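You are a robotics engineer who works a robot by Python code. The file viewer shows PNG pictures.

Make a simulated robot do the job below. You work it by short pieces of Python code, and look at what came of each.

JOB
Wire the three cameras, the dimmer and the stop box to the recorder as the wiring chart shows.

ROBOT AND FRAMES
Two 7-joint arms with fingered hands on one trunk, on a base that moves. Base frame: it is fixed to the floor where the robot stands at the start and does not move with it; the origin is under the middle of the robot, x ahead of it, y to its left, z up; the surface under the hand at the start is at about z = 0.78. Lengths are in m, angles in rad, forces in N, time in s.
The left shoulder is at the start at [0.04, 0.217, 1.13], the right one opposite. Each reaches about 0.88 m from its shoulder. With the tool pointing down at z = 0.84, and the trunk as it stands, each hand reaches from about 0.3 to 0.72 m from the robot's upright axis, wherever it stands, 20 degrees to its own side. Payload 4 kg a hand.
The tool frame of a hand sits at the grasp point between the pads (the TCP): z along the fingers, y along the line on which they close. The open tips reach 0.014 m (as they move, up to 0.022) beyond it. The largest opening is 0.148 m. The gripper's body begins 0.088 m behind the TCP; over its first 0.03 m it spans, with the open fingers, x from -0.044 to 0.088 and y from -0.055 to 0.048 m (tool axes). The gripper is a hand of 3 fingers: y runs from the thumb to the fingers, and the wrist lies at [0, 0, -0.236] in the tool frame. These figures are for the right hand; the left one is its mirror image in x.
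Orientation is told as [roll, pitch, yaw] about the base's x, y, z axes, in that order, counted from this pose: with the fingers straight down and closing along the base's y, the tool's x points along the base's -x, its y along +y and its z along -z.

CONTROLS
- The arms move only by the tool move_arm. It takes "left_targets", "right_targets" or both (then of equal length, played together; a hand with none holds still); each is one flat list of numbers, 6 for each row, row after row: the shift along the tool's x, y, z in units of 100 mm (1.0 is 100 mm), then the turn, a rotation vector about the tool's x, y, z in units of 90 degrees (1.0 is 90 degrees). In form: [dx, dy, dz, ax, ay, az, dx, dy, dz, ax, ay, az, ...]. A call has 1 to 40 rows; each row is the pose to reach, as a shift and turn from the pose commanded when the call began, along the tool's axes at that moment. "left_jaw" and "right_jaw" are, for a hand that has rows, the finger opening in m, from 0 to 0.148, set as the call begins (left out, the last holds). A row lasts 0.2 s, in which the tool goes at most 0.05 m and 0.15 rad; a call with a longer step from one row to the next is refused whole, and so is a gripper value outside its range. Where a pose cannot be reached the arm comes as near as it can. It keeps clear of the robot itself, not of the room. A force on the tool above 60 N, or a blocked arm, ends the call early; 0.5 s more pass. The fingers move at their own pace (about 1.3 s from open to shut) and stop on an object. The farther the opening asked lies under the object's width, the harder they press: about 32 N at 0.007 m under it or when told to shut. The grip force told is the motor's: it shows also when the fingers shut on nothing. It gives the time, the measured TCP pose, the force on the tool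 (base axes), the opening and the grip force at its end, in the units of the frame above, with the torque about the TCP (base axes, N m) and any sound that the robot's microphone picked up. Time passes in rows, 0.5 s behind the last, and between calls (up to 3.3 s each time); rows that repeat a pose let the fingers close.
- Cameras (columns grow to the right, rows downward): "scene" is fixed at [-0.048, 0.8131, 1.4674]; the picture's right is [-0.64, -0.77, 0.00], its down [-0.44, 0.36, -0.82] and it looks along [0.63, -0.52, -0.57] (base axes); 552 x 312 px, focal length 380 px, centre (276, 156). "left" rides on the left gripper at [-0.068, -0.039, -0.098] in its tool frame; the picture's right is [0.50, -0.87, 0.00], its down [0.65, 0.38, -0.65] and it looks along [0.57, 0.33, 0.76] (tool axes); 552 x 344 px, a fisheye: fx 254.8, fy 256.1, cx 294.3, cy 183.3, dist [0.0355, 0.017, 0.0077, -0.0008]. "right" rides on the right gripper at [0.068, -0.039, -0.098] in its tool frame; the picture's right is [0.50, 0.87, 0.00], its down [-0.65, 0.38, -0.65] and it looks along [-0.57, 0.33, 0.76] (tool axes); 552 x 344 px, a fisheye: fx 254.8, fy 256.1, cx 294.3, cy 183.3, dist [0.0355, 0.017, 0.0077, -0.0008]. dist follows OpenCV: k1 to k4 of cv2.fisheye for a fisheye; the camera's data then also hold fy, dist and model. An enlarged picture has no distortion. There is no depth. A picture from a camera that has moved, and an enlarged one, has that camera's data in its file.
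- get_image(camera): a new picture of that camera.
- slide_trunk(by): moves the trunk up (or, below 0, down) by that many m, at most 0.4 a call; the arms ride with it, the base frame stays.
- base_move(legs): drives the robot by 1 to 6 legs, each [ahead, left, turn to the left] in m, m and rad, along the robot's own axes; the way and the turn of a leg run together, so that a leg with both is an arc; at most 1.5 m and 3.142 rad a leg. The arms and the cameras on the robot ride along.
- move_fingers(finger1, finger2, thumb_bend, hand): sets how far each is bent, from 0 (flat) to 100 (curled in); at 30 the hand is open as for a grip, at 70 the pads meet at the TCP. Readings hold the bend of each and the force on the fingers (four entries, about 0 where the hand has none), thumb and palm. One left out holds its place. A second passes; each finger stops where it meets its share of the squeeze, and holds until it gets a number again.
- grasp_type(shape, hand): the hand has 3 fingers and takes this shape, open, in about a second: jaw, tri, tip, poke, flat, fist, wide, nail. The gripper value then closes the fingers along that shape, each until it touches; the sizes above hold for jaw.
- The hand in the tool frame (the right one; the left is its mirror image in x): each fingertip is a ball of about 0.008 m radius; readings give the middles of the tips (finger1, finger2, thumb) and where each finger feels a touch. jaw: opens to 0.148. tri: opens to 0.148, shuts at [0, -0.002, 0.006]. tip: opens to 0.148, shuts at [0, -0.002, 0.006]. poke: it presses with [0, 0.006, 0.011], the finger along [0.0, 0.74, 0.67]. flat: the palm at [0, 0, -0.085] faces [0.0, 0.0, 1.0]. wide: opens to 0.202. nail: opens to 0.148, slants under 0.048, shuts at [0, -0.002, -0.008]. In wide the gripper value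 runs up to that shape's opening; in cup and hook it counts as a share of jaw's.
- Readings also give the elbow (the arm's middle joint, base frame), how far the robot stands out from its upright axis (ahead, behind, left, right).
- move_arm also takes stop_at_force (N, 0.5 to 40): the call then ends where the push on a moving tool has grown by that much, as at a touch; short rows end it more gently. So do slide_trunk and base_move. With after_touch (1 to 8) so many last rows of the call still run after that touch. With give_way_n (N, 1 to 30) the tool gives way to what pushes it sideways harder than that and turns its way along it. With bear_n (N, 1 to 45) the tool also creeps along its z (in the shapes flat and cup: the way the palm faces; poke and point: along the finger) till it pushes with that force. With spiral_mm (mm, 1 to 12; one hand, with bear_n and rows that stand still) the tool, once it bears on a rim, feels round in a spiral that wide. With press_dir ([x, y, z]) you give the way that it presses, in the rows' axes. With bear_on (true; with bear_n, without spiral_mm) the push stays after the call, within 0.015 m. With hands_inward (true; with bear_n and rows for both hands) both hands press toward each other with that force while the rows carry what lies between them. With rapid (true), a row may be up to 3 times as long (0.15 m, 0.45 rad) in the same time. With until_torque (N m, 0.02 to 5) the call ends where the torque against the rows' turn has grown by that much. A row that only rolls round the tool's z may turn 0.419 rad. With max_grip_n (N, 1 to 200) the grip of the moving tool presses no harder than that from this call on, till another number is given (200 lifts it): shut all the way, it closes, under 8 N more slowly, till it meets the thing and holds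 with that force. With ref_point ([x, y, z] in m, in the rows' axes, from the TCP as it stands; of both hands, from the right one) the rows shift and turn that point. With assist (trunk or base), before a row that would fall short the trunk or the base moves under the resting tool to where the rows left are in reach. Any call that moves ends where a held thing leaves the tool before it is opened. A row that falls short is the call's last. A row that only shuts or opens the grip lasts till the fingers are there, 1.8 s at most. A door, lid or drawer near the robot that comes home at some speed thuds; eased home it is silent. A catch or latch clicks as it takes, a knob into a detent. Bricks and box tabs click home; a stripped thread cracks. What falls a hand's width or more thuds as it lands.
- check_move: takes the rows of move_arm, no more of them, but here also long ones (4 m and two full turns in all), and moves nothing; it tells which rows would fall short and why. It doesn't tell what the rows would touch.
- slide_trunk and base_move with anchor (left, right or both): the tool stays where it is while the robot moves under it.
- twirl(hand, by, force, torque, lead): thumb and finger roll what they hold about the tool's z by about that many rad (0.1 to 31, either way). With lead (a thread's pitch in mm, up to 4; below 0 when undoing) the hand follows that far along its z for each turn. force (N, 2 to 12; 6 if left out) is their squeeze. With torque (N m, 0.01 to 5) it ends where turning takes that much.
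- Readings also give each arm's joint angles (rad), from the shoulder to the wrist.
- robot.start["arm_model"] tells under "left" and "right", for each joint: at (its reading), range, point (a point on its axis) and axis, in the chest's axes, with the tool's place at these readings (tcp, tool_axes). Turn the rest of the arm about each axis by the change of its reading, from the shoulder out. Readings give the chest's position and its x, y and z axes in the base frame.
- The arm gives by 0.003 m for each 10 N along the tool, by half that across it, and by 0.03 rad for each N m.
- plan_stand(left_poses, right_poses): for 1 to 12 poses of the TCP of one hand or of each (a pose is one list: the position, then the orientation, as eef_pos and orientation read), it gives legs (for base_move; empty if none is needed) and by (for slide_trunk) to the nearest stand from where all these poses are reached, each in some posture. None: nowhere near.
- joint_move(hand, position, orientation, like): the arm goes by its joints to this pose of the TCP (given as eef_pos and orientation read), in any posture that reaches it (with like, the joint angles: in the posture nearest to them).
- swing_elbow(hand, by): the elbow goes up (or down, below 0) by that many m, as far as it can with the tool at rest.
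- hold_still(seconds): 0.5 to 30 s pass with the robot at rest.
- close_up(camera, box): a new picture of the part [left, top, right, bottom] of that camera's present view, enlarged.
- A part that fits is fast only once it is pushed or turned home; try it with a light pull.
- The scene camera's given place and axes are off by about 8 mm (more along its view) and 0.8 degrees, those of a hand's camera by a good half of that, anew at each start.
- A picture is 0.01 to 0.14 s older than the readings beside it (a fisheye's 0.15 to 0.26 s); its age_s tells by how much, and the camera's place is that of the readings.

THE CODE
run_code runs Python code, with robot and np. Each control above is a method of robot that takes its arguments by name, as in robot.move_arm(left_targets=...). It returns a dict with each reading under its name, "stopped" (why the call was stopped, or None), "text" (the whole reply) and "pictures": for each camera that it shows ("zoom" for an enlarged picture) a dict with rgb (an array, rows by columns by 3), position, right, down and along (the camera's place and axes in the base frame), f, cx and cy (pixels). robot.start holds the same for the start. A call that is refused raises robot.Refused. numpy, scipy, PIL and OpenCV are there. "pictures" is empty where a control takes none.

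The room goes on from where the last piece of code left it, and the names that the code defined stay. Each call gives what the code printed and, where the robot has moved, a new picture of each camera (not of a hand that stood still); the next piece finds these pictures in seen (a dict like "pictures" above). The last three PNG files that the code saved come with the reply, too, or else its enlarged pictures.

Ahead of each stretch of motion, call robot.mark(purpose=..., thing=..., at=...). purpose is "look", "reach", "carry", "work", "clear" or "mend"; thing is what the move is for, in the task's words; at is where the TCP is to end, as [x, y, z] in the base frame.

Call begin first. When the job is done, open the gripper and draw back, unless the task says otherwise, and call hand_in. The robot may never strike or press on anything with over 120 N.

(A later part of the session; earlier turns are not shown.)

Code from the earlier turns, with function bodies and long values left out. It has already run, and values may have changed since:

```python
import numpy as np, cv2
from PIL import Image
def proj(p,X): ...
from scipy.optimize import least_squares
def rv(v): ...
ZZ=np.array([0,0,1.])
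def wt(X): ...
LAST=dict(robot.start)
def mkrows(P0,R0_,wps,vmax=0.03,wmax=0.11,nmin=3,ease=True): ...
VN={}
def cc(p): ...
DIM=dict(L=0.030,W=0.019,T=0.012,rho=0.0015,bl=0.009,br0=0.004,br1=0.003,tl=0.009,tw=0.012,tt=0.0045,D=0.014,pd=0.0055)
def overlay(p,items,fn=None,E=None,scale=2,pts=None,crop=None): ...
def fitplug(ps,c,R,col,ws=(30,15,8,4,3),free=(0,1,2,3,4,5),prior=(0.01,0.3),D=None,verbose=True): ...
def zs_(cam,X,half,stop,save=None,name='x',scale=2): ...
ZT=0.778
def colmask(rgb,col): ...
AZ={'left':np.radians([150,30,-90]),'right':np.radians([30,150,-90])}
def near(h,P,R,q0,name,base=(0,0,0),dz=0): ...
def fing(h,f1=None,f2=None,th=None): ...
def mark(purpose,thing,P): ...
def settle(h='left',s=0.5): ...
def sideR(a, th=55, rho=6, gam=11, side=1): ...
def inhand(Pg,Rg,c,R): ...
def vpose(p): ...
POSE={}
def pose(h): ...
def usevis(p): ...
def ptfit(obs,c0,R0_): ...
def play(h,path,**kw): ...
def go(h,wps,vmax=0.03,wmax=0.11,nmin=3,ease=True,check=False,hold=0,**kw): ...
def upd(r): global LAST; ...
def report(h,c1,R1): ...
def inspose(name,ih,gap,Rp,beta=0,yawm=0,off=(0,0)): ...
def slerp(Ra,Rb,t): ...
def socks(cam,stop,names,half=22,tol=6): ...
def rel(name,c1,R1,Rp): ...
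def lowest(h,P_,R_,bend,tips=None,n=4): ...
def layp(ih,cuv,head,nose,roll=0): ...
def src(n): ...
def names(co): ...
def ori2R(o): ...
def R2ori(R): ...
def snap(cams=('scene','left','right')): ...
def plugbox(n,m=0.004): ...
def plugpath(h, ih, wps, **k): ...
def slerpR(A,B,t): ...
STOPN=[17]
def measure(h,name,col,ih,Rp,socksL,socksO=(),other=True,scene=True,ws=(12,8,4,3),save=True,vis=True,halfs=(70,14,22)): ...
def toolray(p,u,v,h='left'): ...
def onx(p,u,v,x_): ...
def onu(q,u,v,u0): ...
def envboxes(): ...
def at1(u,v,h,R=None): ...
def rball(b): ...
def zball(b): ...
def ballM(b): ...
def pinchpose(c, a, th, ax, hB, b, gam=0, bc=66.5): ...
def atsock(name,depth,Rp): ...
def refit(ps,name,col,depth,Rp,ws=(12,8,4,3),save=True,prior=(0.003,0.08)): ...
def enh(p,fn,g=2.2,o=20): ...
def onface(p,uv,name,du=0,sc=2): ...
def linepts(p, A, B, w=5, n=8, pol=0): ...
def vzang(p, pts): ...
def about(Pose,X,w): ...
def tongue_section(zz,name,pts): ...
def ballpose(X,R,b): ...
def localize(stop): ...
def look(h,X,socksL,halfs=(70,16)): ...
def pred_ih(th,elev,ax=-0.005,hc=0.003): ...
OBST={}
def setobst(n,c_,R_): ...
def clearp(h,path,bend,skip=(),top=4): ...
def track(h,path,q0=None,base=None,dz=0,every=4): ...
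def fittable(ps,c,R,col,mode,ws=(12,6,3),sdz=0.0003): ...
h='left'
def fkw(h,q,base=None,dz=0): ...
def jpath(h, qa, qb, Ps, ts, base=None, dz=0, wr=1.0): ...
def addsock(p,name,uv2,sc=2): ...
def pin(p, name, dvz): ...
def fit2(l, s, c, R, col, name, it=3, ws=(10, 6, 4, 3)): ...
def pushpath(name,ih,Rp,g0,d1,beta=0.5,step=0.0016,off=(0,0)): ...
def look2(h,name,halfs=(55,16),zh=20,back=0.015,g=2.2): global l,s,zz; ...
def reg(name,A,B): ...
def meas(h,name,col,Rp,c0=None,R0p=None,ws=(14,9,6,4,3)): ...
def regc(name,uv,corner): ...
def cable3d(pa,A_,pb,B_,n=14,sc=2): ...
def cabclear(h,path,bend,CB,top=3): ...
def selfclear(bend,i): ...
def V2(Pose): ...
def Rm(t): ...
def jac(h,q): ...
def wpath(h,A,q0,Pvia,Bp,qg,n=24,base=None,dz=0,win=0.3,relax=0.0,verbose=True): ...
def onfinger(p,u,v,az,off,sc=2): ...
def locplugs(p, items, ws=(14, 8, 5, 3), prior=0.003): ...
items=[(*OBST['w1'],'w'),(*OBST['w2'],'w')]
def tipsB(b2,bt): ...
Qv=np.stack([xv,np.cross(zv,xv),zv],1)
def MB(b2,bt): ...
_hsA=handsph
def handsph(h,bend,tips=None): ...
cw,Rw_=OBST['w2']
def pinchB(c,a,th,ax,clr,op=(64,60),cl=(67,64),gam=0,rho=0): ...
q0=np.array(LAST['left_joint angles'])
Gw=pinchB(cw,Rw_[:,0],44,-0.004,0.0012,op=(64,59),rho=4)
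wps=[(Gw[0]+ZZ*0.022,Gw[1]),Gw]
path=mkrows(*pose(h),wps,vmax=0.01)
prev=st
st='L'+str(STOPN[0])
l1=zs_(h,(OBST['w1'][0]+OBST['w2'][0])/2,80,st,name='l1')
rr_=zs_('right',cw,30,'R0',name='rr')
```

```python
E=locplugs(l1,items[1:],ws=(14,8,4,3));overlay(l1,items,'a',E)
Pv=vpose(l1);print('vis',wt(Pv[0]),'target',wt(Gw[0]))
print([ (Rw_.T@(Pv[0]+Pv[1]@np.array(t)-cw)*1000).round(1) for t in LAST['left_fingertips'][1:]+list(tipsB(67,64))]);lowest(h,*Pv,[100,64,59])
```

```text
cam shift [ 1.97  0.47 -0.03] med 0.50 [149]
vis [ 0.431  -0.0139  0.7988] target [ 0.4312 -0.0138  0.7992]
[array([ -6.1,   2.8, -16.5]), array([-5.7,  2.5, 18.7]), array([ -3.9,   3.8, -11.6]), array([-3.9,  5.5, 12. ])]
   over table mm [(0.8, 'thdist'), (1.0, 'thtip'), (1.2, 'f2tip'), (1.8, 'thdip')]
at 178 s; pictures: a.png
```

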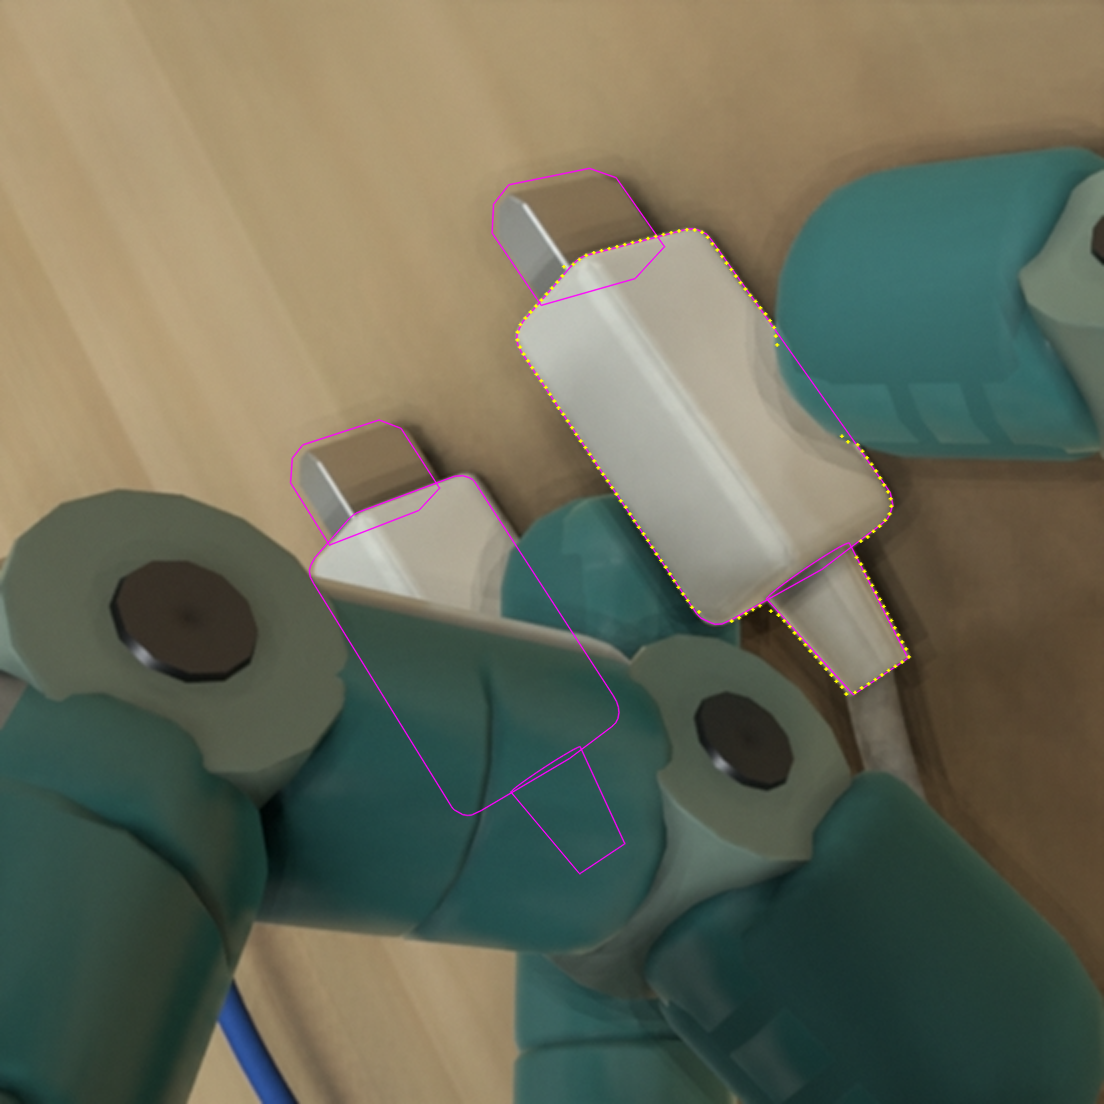

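```python
fing(h,None,74,71);print(LAST['left_touch'])
prev=st;STOPN[0]+=1;st='L'+str(STOPN[0]);VN[st]=VN[prev].copy();snap()
l1=zs_(h,(OBST['w1'][0]+OBST['w2'][0])/2,80,st,name='l1');overlay(l1,items,'a')
rr_=zs_('right',cw,30,'R0',name='rr');overlay(rr_,items,'c')
```

```text
t 178.6 stopped None | uvz [ 0.4288 -0.0171  0.8003] F(uvz) [0.4 1.2 0.7] T [0.   0.02 0.  ] w 0.0355 gf 16.0
   q [0.885, 0.894, -1.358, 2.318, -2.772, 1.07, -1.963] elb [0.345 0.414 0.977] bend [100.0, 63.0, 80.0] ff [0.0, 16.3, 0.0, 0.1, 16.5, 0.1] tips [[0.0182, -0.0099, -0.0455], [0.0105, 0.0189, 0.0087], [0.0, 0.0006, 0.0004]]
[None, [0.0082, 0.0159, 0.0084], [0.0041, 0.0051, 0.0066]]
at 180 s; pictures: scene, a.png, c.png
```

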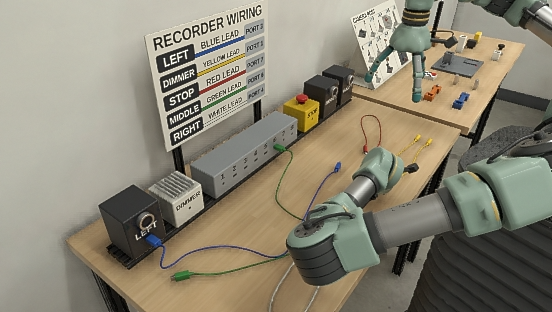

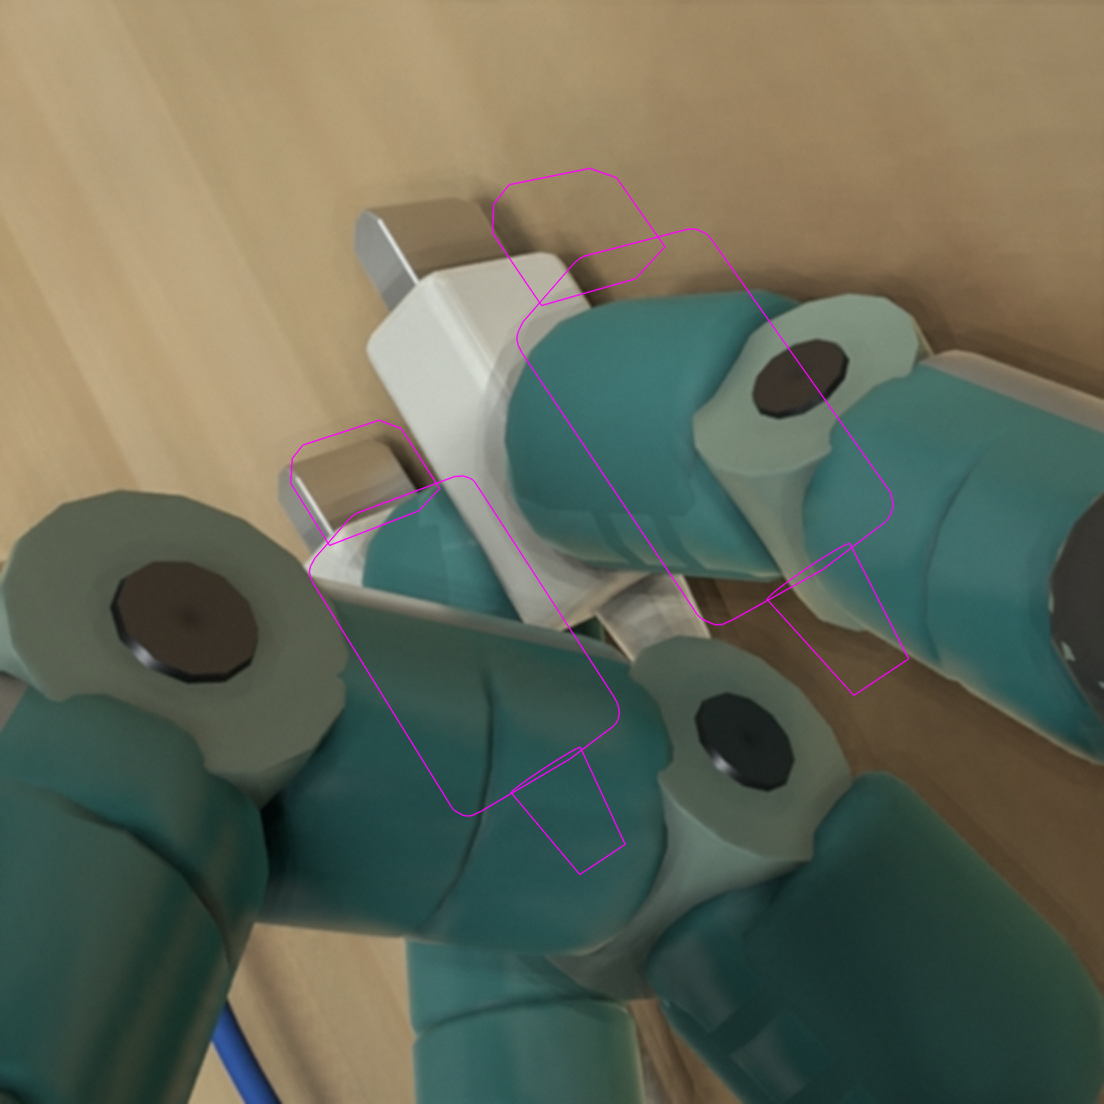

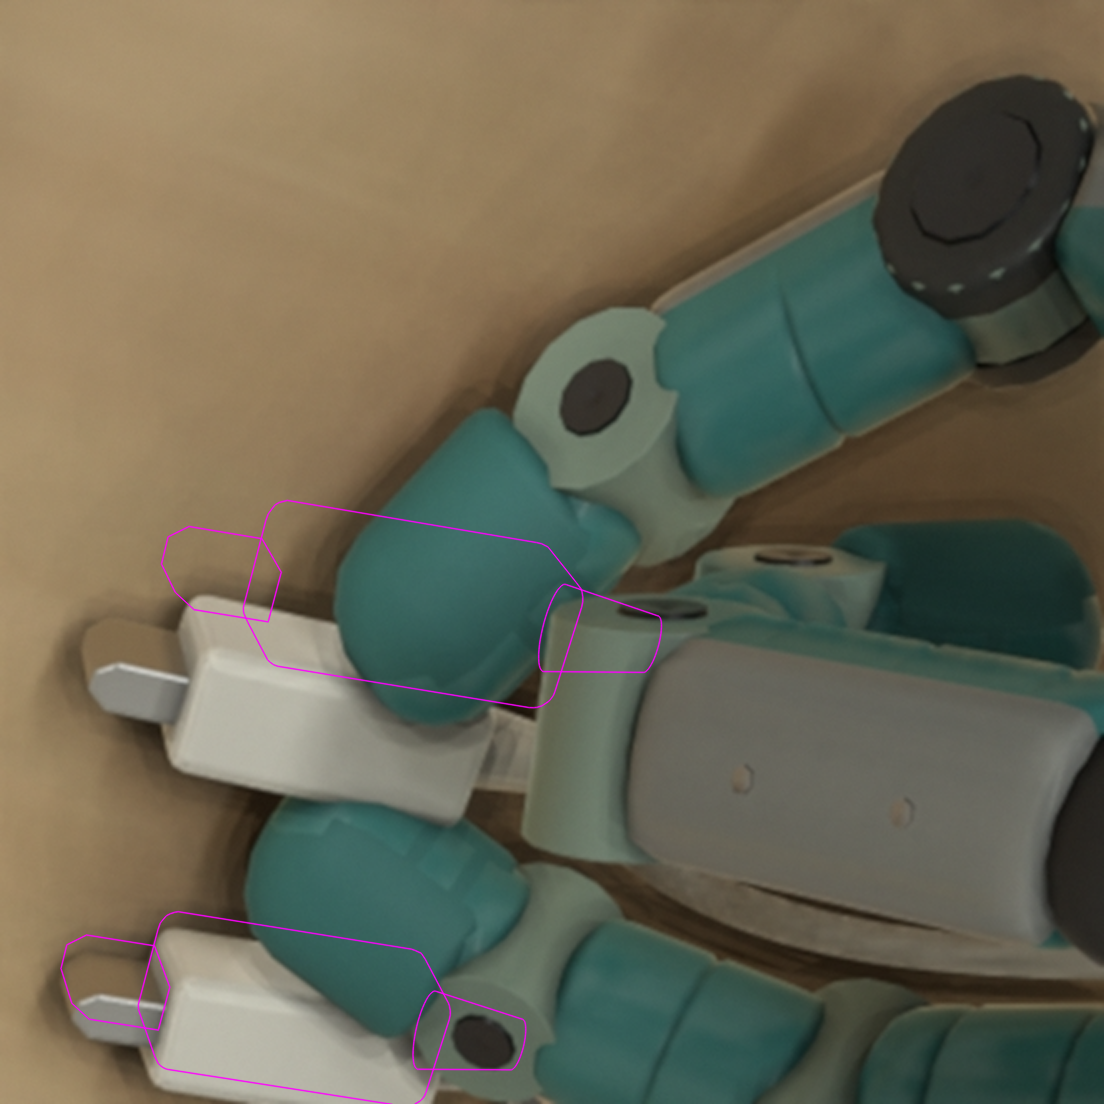

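```python
Pv=vpose(l1)
Tm=Pv[0]+Pv[1]@np.mean(LAST['left_touch'][1:],0)
print('touch mid',wt(Tm),(Rw_.T@(Tm-cw)*1000).round(1))
def manual(ps,uvs,pts,c,R):
    def un(x): return c+x[:3]*0.001,rv(x[3:]*0.03)@R
    def f(x):
        c1,R1=un(x);return np.concatenate([(proj(cc(p),c1+R1@np.array(X))[0]-((np.array(uv)+0.5)/2-0.5)) for p,uv_ in zip(ps,uvs) for uv,X in zip(uv_,pts) if uv is not None]+[x[3:]*0.5,x[:3]*0.05])
    r_=least_squares(f,np.zeros(6));print('  manual res',np.abs(r_.fun[:-6]).max().round(1));return un(r_.x)
a_,b_,t_=DIM['L']/2-0.0008,DIM['W']/2-0.0008,DIM['T']/2-0.0008
# corners: front top thumb-side, front top far side, rear top far side, front bottom thumb-side
pts=[(a_,b_,t_),(a_,b_,-t_),(-a_,b_,-t_),(a_,-b_,t_)]
c1,R1=manual([l1,rr_],[[(430,283),(372,350),(545,626),(550,258)],[(205,655),(178,762),(455,818),(198,600)]],pts,cw,Rw_)
c1,R1,Es=fitplug([l1,rr_],c1,R1,'w',ws=(6,4,3),prior=(0.002,0.1))
overlay(l1,[(c1,R1,'w')],'a',Es[0]);overlay(rr_,[(c1,R1,'w')],'c',Es[1])
print(wt(c1),wt(R1[:,0]),wt(R1[:,2]))
ih=inhand(*Pv,c1,R1);print('in hand mm',(ih[0]*1000).round(1),'axis',ih[1][:,0].round(3),'thick',ih[1][:,2].round(3))
print('touch',[(ih[1].T@(np.array(t)-ih[0])*1000).round(1) for t in LAST['left_touch'][1:]],'tips',[(ih[1].T@(np.array(t)-ih[0])*1000).round(1) for t in LAST['left_fingertips'][1:]])
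```

```text
touch mid [ 0.4447 -0.0151  0.7944] [  1.7   7.3 -13. ]
  manual res 5.4
  fit n [100, 59] med px 0.44 sd(mm,deg) [0.03 0.07 0.05 0.38 0.18 0.25]
[ 0.4426 -0.0205  0.793 ] [ 0.1298 -0.9908 -0.0384] [-0.9901 -0.1274 -0.0594]
in hand mm [ 2.1  8.5 11.4] axis [-0.686  0.197  0.701] thick [-0.406 -0.903 -0.144]
touch [array([-4.9,  1.2, -8.7]), array([-5.5,  0.8,  3. ])] tips [array([ -5.7,   0.8, -12.4]), array([-7.9,  5.9,  9.6])]
at 180 s; pictures: a.png, c.png
```

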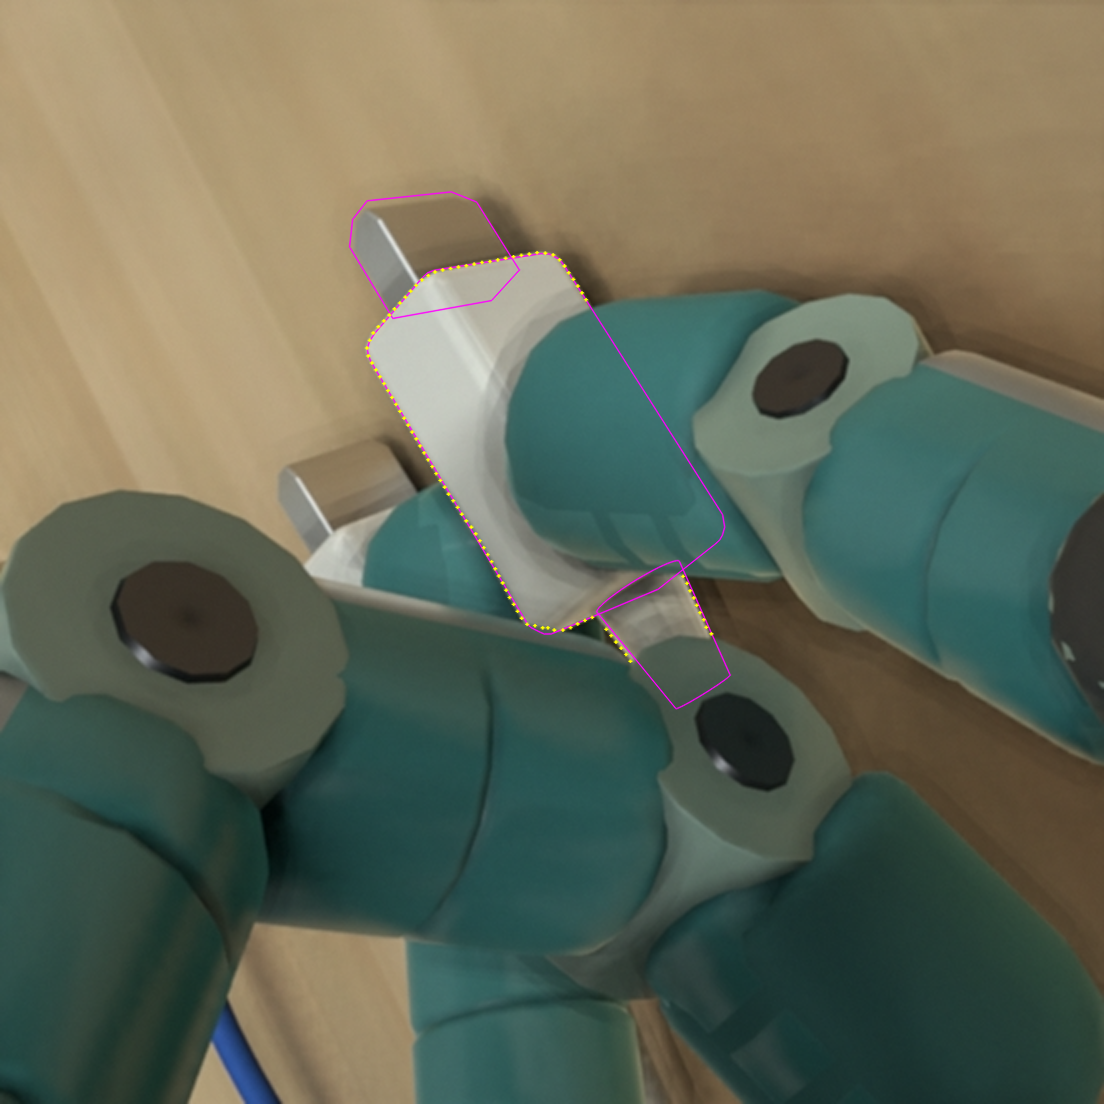

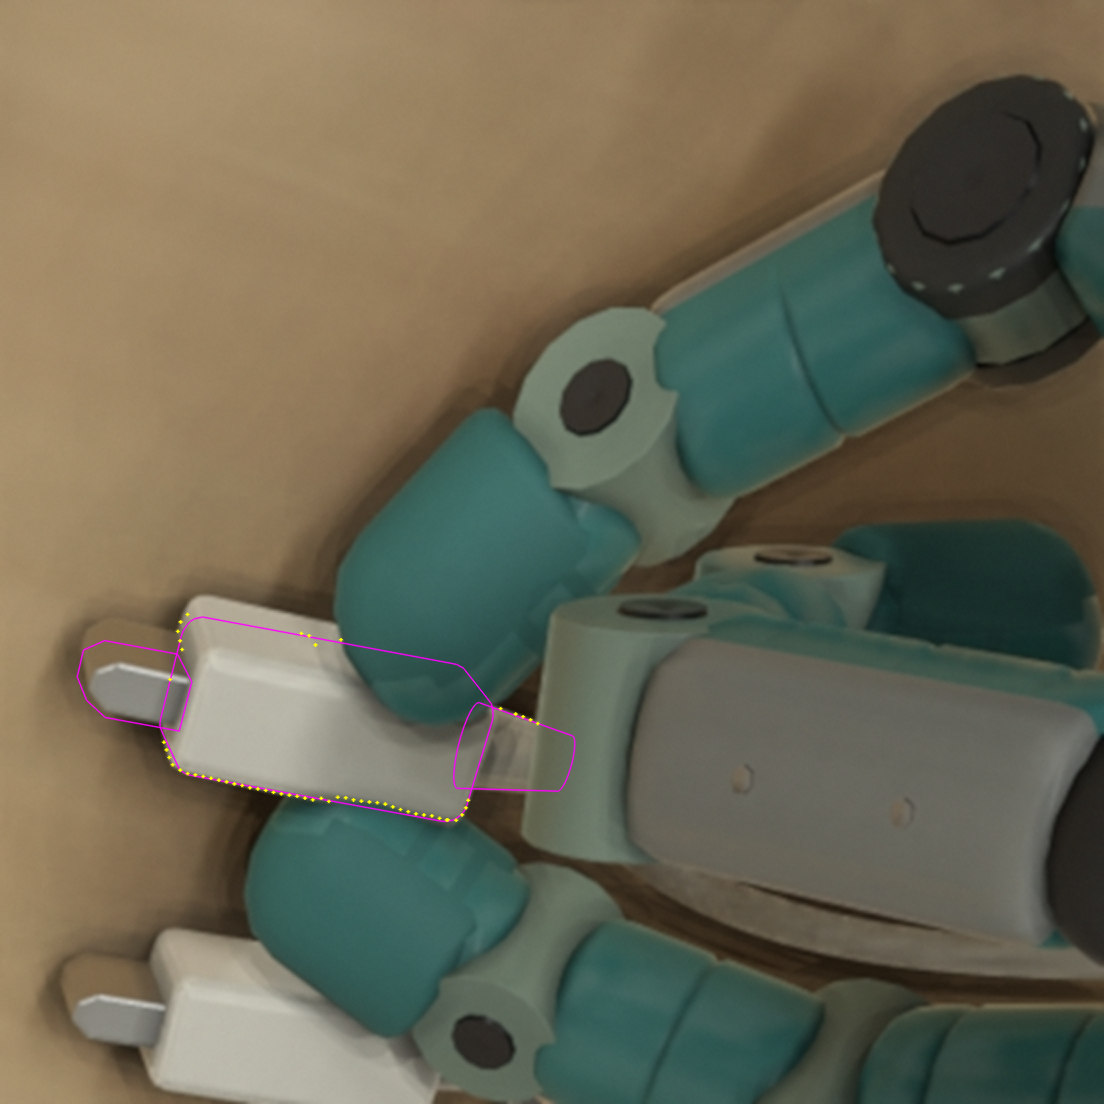

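```python
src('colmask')
_cm0=colmask
def colmask(rgb,col):
    if col!='w': return _cm0(rgb,col)
    I=cv2.GaussianBlur(rgb.astype(np.float32),(0,0),1.0);mx,mn=I.max(2),I.min(2)
    return ((mx-mn)/(mx+1)<0.26)&(mx>105)&(I[...,0]>=I[...,1]-5)
for p in(l1,rr_): p.pop('mw',None)
Image.fromarray(np.hstack([(colmask(p['rgb'],'w')*255).astype(np.uint8) for p in(l1,rr_)])).save('b.png')
c2,R2=manual([l1,rr_],[[(430,283),(372,350),(545,626),(550,258)],[(205,655),(178,762),(455,818),(198,600)]],pts,cw,Rw_)
c2,R2,Es=fitplug([l1,rr_],c2,R2,'w',ws=(12,8,6,4,3),prior=(0.002,0.1))
overlay(l1,[(c2,R2,'w')],'a',Es[0]);overlay(rr_,[(c2,R2,'w')],'c',Es[1])
print(wt(c2),wt(R2[:,0]),wt(R2[:,2]))
ih=inhand(*Pv,c2,R2);print('in hand mm',(ih[0]*1000).round(1),'axis',ih[1][:,0].round(3),'thick',ih[1][:,2].round(3))
print('touch',[(ih[1].T@(np.array(t)-ih[0])*1000).round(1) for t in LAST['left_touch'][1:]],'tips',[(ih[1].T@(np.array(t)-ih[0])*1000).round(1) for t in LAST['left_fingertips'][1:]])
```

```text
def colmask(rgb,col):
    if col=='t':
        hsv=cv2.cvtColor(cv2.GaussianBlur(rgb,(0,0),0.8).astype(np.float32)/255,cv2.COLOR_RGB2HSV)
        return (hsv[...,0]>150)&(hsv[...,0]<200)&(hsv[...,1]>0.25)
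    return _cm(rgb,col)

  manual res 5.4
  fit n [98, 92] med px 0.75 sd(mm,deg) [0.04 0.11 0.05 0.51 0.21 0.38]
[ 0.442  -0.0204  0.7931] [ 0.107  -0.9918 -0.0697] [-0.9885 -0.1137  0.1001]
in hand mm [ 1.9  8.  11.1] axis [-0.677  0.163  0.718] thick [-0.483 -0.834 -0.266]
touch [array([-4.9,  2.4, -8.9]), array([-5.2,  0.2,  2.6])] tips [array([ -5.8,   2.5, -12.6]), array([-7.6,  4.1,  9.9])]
at 180 s; pictures: b.png, a.png, c.png
```

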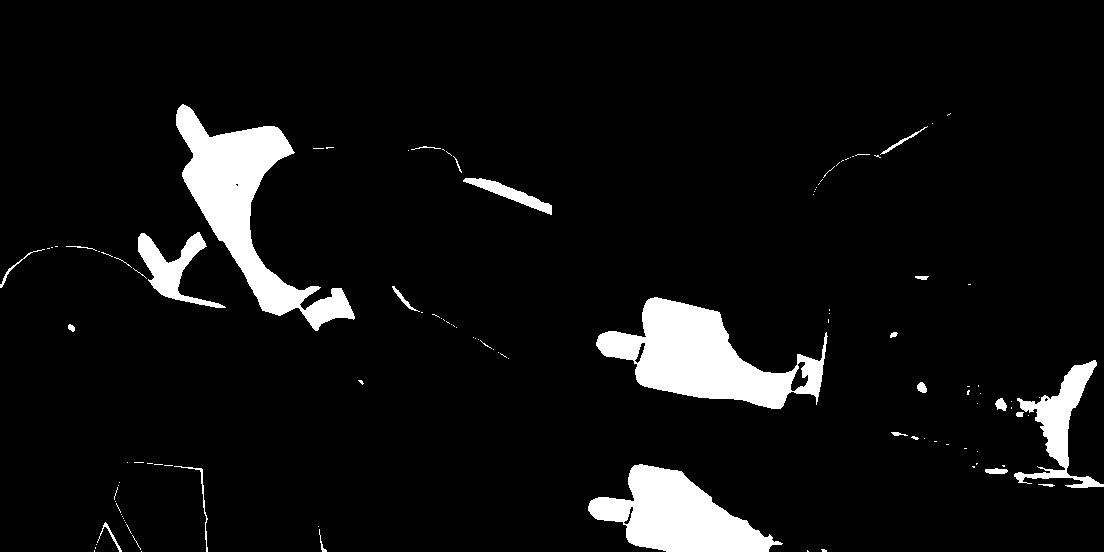

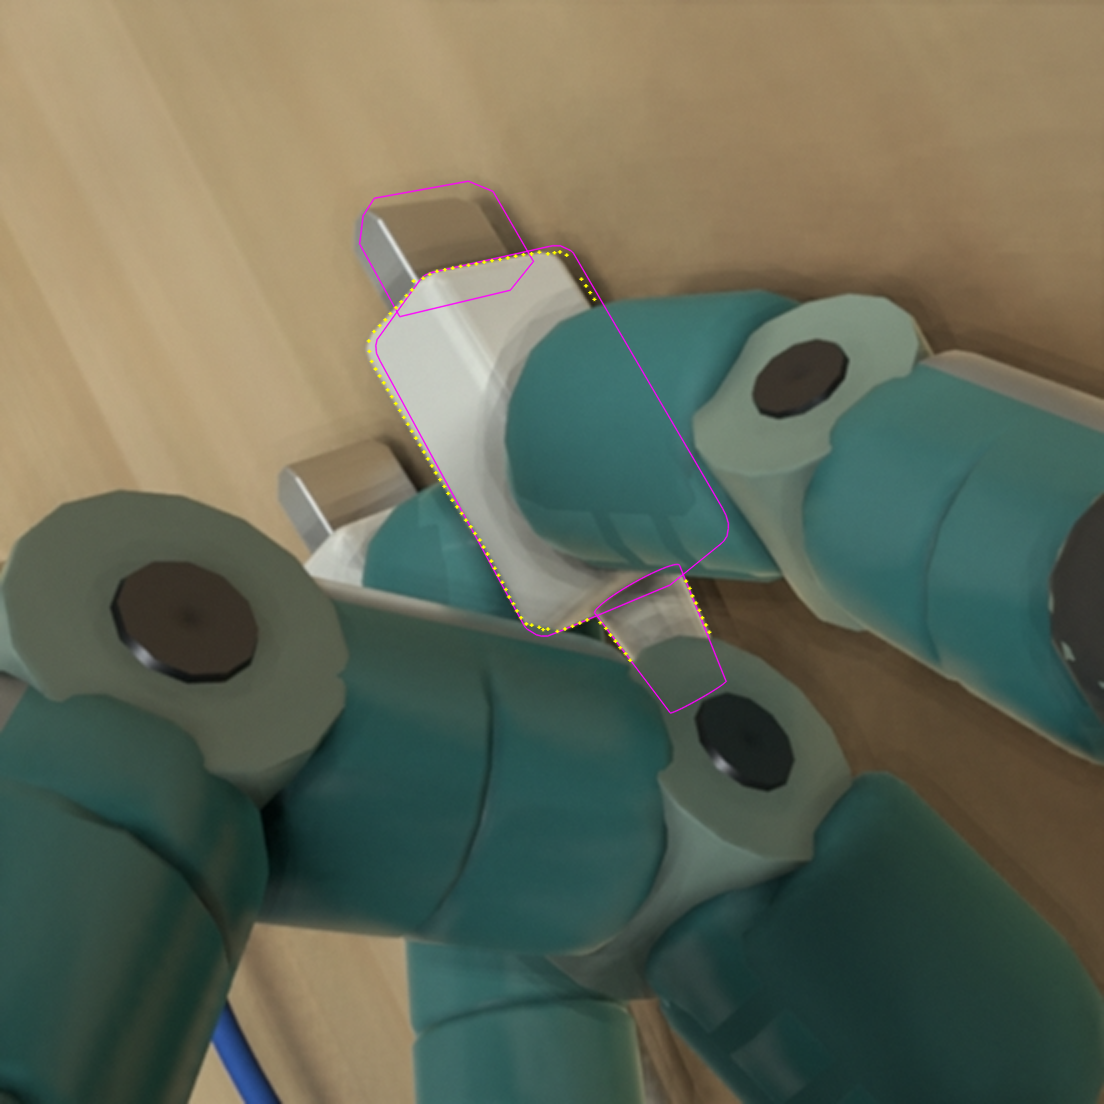

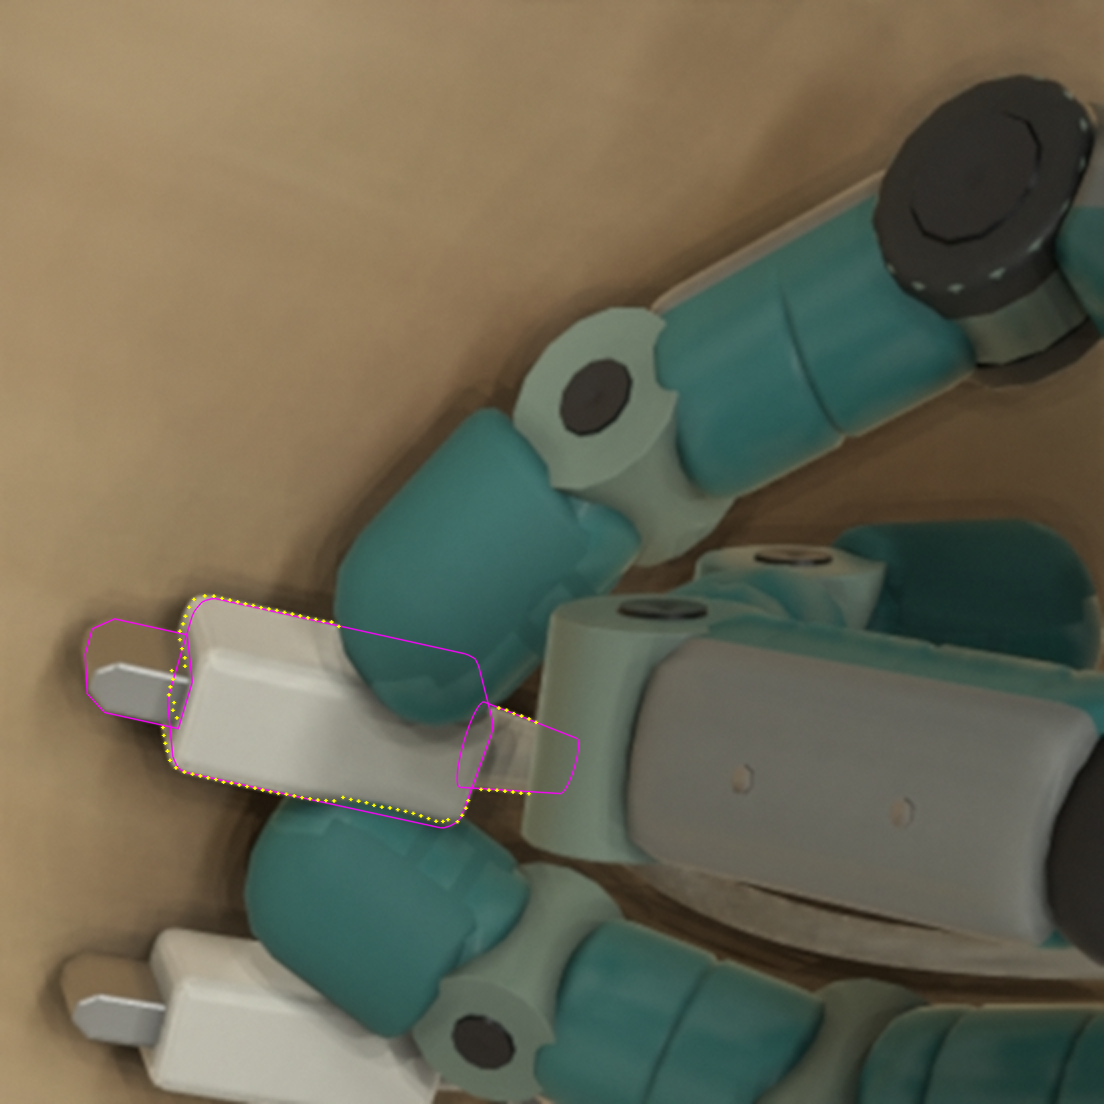

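```python
r=robot.get_image(camera='left');print([k for k in r.keys()]);print(r['text'][:900])
snap()
l1=zs_(h,c2,70,st,name='l1');rr_=zs_('right',c2,24,'R0',name='rr')
cL,RL,EL=fitplug([l1],c1,R1,'w',ws=(12,8,6,4,3),prior=(0.002,0.1));print(wt(cL),wt(RL[:,0]),wt(RL[:,2]))
cR,RR,ER=fitplug([rr_],c2,R2,'w',ws=(12,8,6,4,3),prior=(0.002,0.1));print(wt(cR),wt(RR[:,0]),wt(RR[:,2]))
overlay(l1,[(cL,RL,'w')],'a',EL[0]);overlay(rr_,[(cR,RR,'w')],'c',ER[0])
```

```text
['stopped', 'text', 'taken', 'pictures']
taken
  fit n [86] med px 0.90 sd(mm,deg) [0.17 0.5  0.32 0.97 0.46 0.64]
[ 0.4437 -0.0195  0.7901] [ 0.1082 -0.9941  0.006 ] [-0.978  -0.1076 -0.1785]
  fit n [91] med px 0.33 sd(mm,deg) [ 0.08  1.21  1.59 11.88  2.79  1.73]
[ 0.4391 -0.0198  0.7987] [ 0.2405 -0.9575 -0.1593] [-0.6573 -0.2814  0.6991]
at 181 s; pictures: a.png, c.png
```

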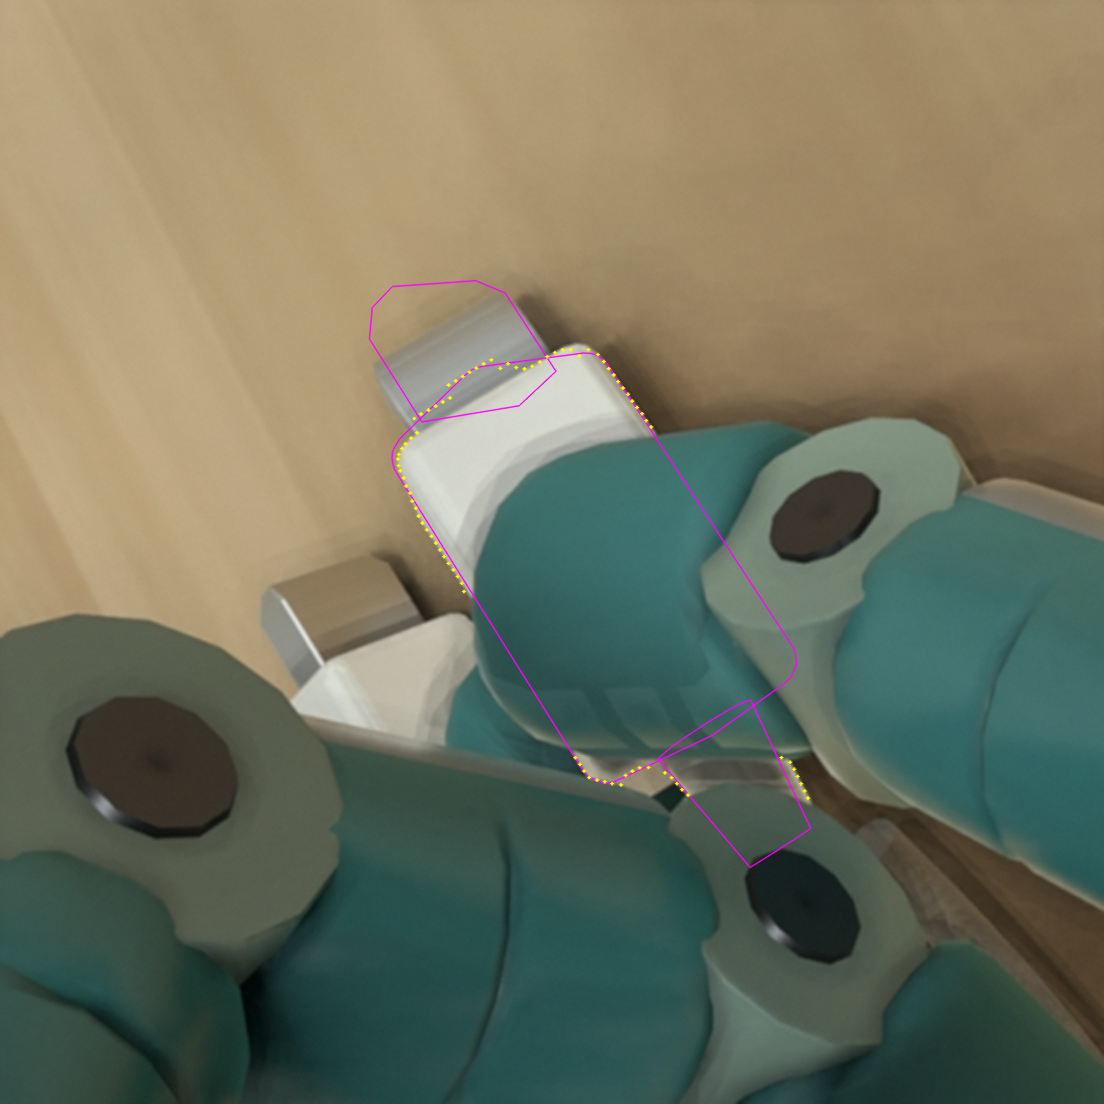

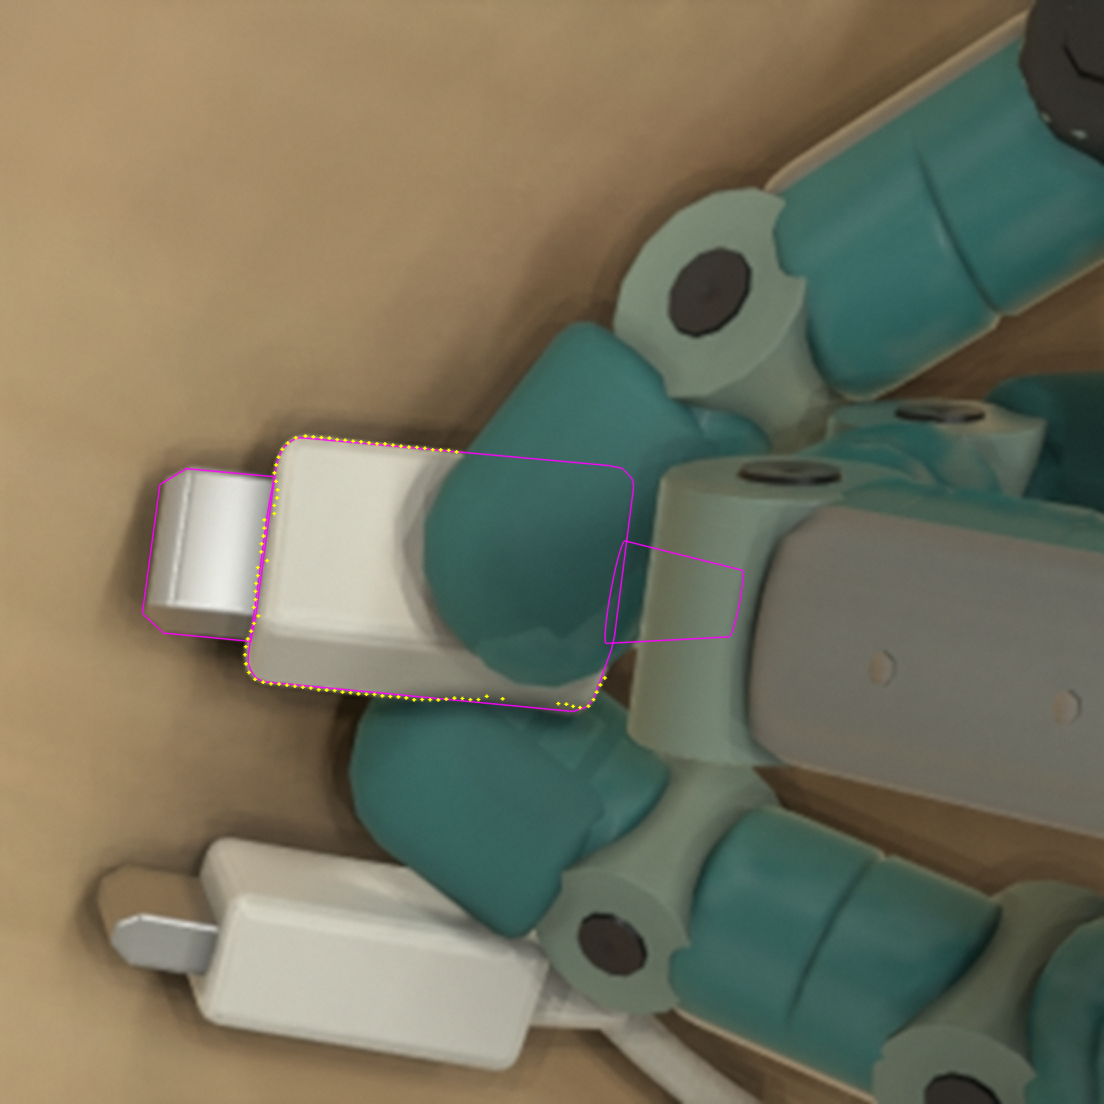

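```python
r=settle(h,0.5);print(LAST['left_touch']);snap()
l1=zs_(h,c2,70,st,name='l1');rr_=zs_('right',c2,24,'R0',name='rr')
overlay(l1,[],'a');overlay(rr_,[],'c')
```

```text
t 181.2 stopped None | uvz [ 0.4289 -0.0171  0.8005] F(uvz) [ 0.4 -0.3  1. ] T [ 0.02  0.01 -0.01] w 0.0279 gf 0.3
   q [0.885, 0.894, -1.358, 2.318, -2.772, 1.07, -1.965] elb [0.345 0.414 0.977] bend [100.0, 72.0, 78.0] ff [0.1, 0.0, 0.0, 0.0, 1.7, 0.1] tips [[0.0178, -0.0096, -0.046], [0.008, -0.0046, 0.0029], [0.0003, 0.0008, -0.0076]]
[None, None, [0.0051, -0.0231, -0.0065]]
at 181 s; pictures: scene, left, a.png, c.png
```

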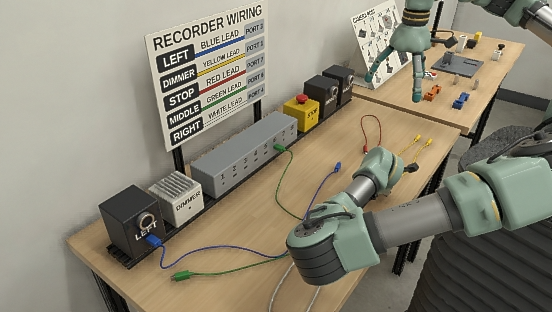

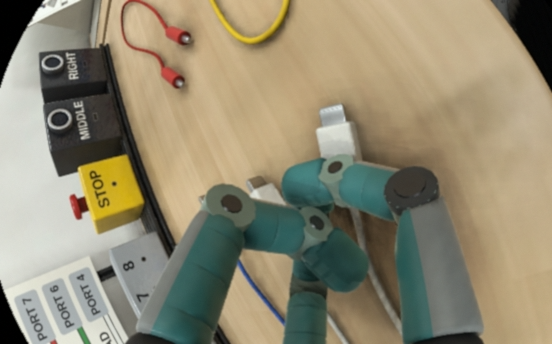

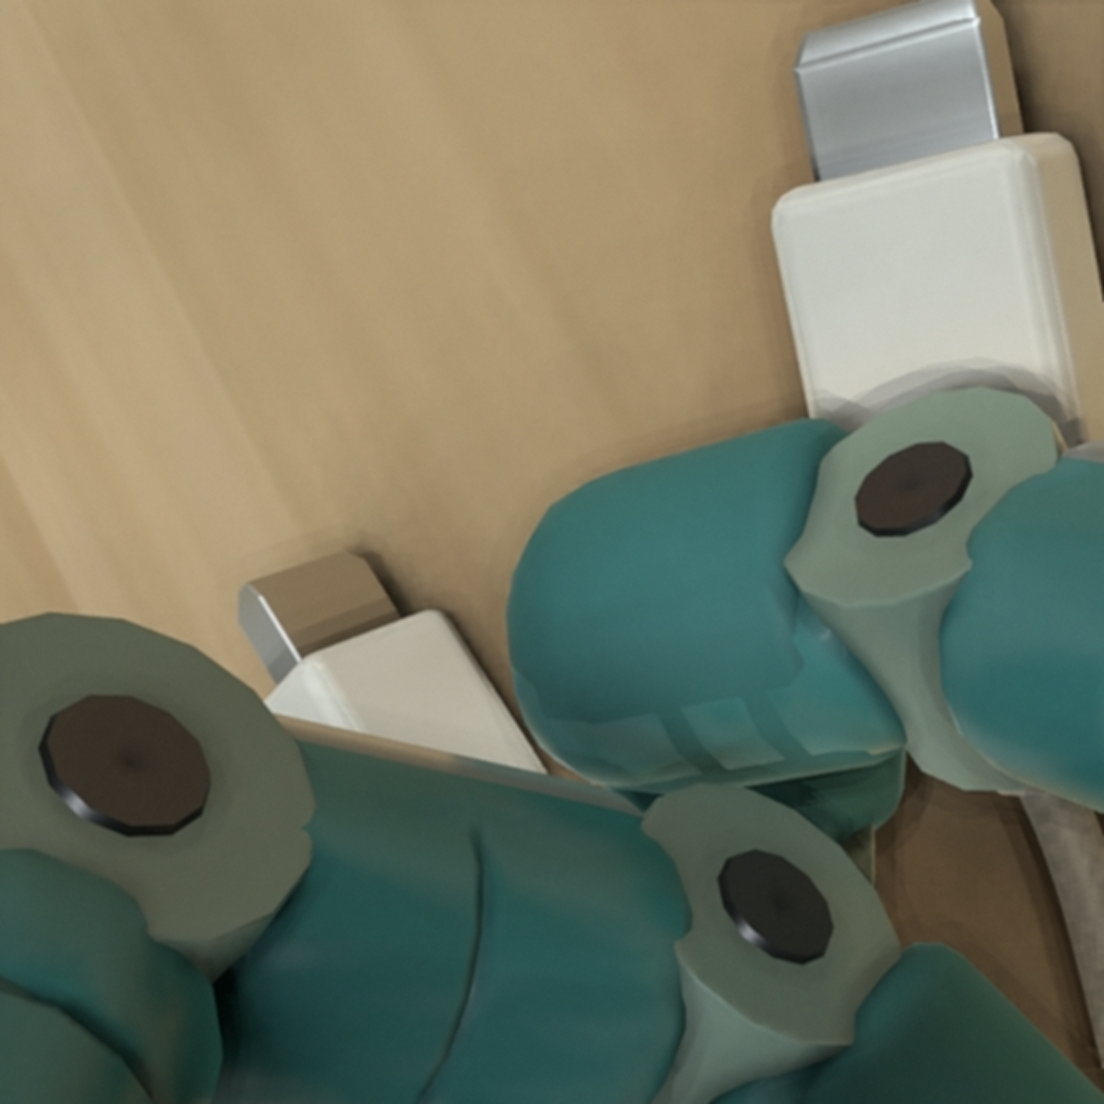

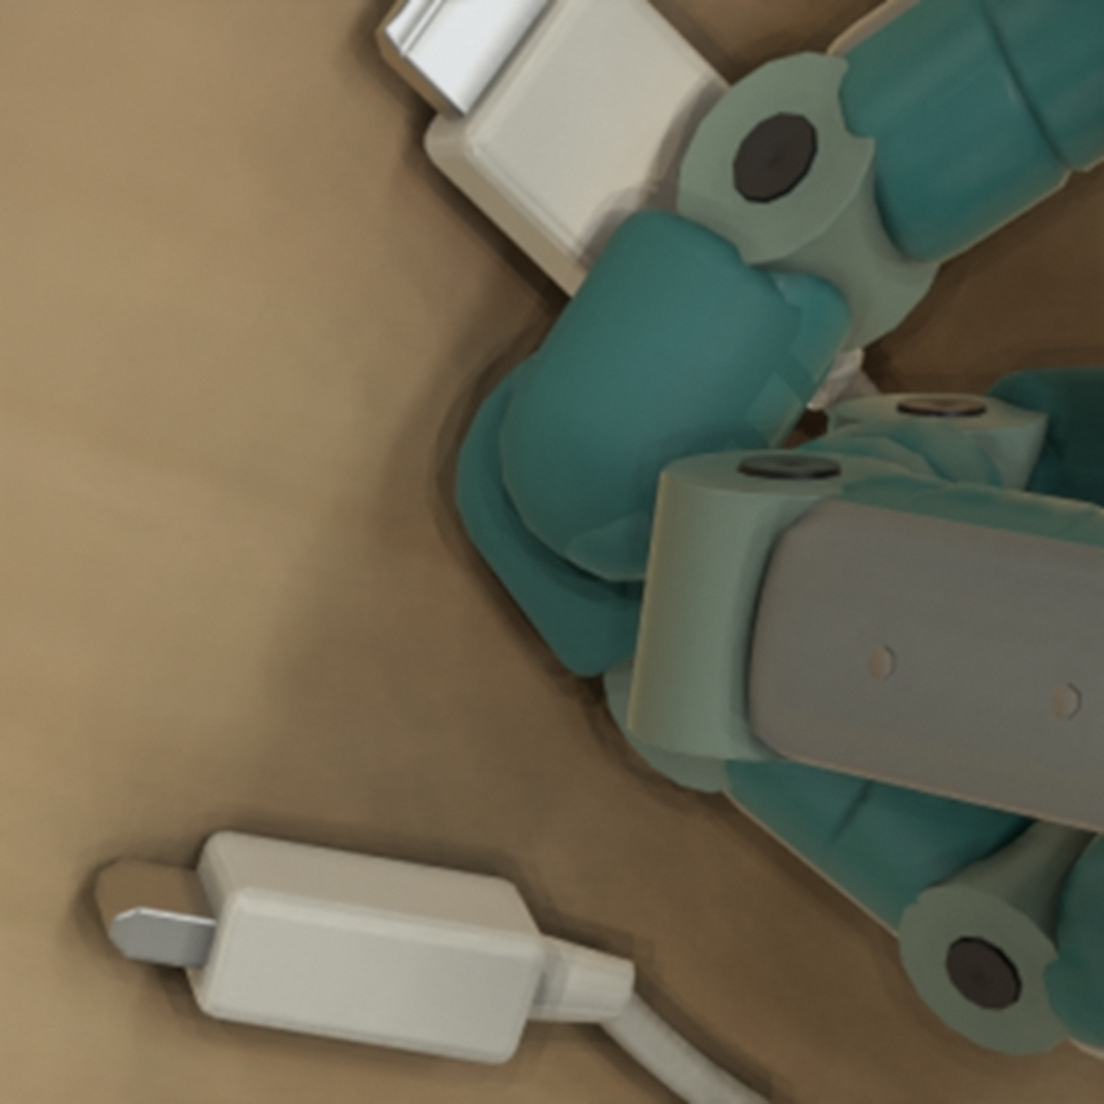

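```python
rr_=zs_('right',OBST['w1'][0],24,'R0',name='rr')
c_,R_,Es=fittable([rr_],*OBST['w1'],'w','stand',ws=(20,12,6,3));overlay(rr_,[(c_,R_,'w')],'c',Es[0]);setobst('w1',c_,R_)
cw,Rw_=OBST['w1']
Gw=pinchB(cw,Rw_[:,0],44,-0.004,0.0012,op=(64,59),rho=4)
POSE[h]=(LAST['clock'],Pv)
A=pose(h);Hw=(Gw[0]+ZZ*0.024,Gw[1])
mark('mend','white lead plug',Gw[0])
r=go(h,[(A[0]+ZZ*0.022,A[1]),Hw],vmax=0.015)
if r['stopped'] is None: fing(h,None,64,59)
```

```text
table fit uvz [ 0.4732 -0.0093  0.7871] yaw -82.9 dz 0.0 n [136] med 0.51
t 183.0 stopped None | uvz [ 0.4703 -0.0099  0.8254] F(uvz) [ 0.7 -0.5 -0.3] T [ 0.    0.   -0.01] w 0.033 gf 0.1
   q [0.995, 0.918, -1.337, 2.225, -2.539, 1.009, -2.089] elb [0.356 0.416 1.001] bend [100.0, 70.0, 76.0] ff [0.1, 0.0, 0.0, 0.1, 0.1, 0.1] tips [[0.0178, -0.0096, -0.046], [0.0097, -0.001, 0.0048], [0.0001, 0.0029, -0.0024]]
   > left joints allow a turn about the tool's z of: [1.745, -5.934]
   err mm(uvz) [-0.2  1.1  0.3] deg [0.2  0.15 0.05] rows 5
t 183.8 stopped None | uvz [ 0.4706 -0.0098  0.8254] F(uvz) [-0.7 -0.4 -0.4] T [-0.01  0.02 -0.01] w 0.0353 gf 0.0
   q [0.995, 0.918, -1.337, 2.225, -2.541, 1.009, -2.089] elb [0.356 0.416 1.001] bend [100.0, 64.0, 61.0] ff [0.1, 0.1, 0.0, 0.1, 0.0, 0.0] tips [[0.0178, -0.0096, -0.046], [0.0155, 0.0085, 0.0068], [-0.0008, -0.0198, -0.0003]]
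at 184 s; pictures: scene, left, c.png
```

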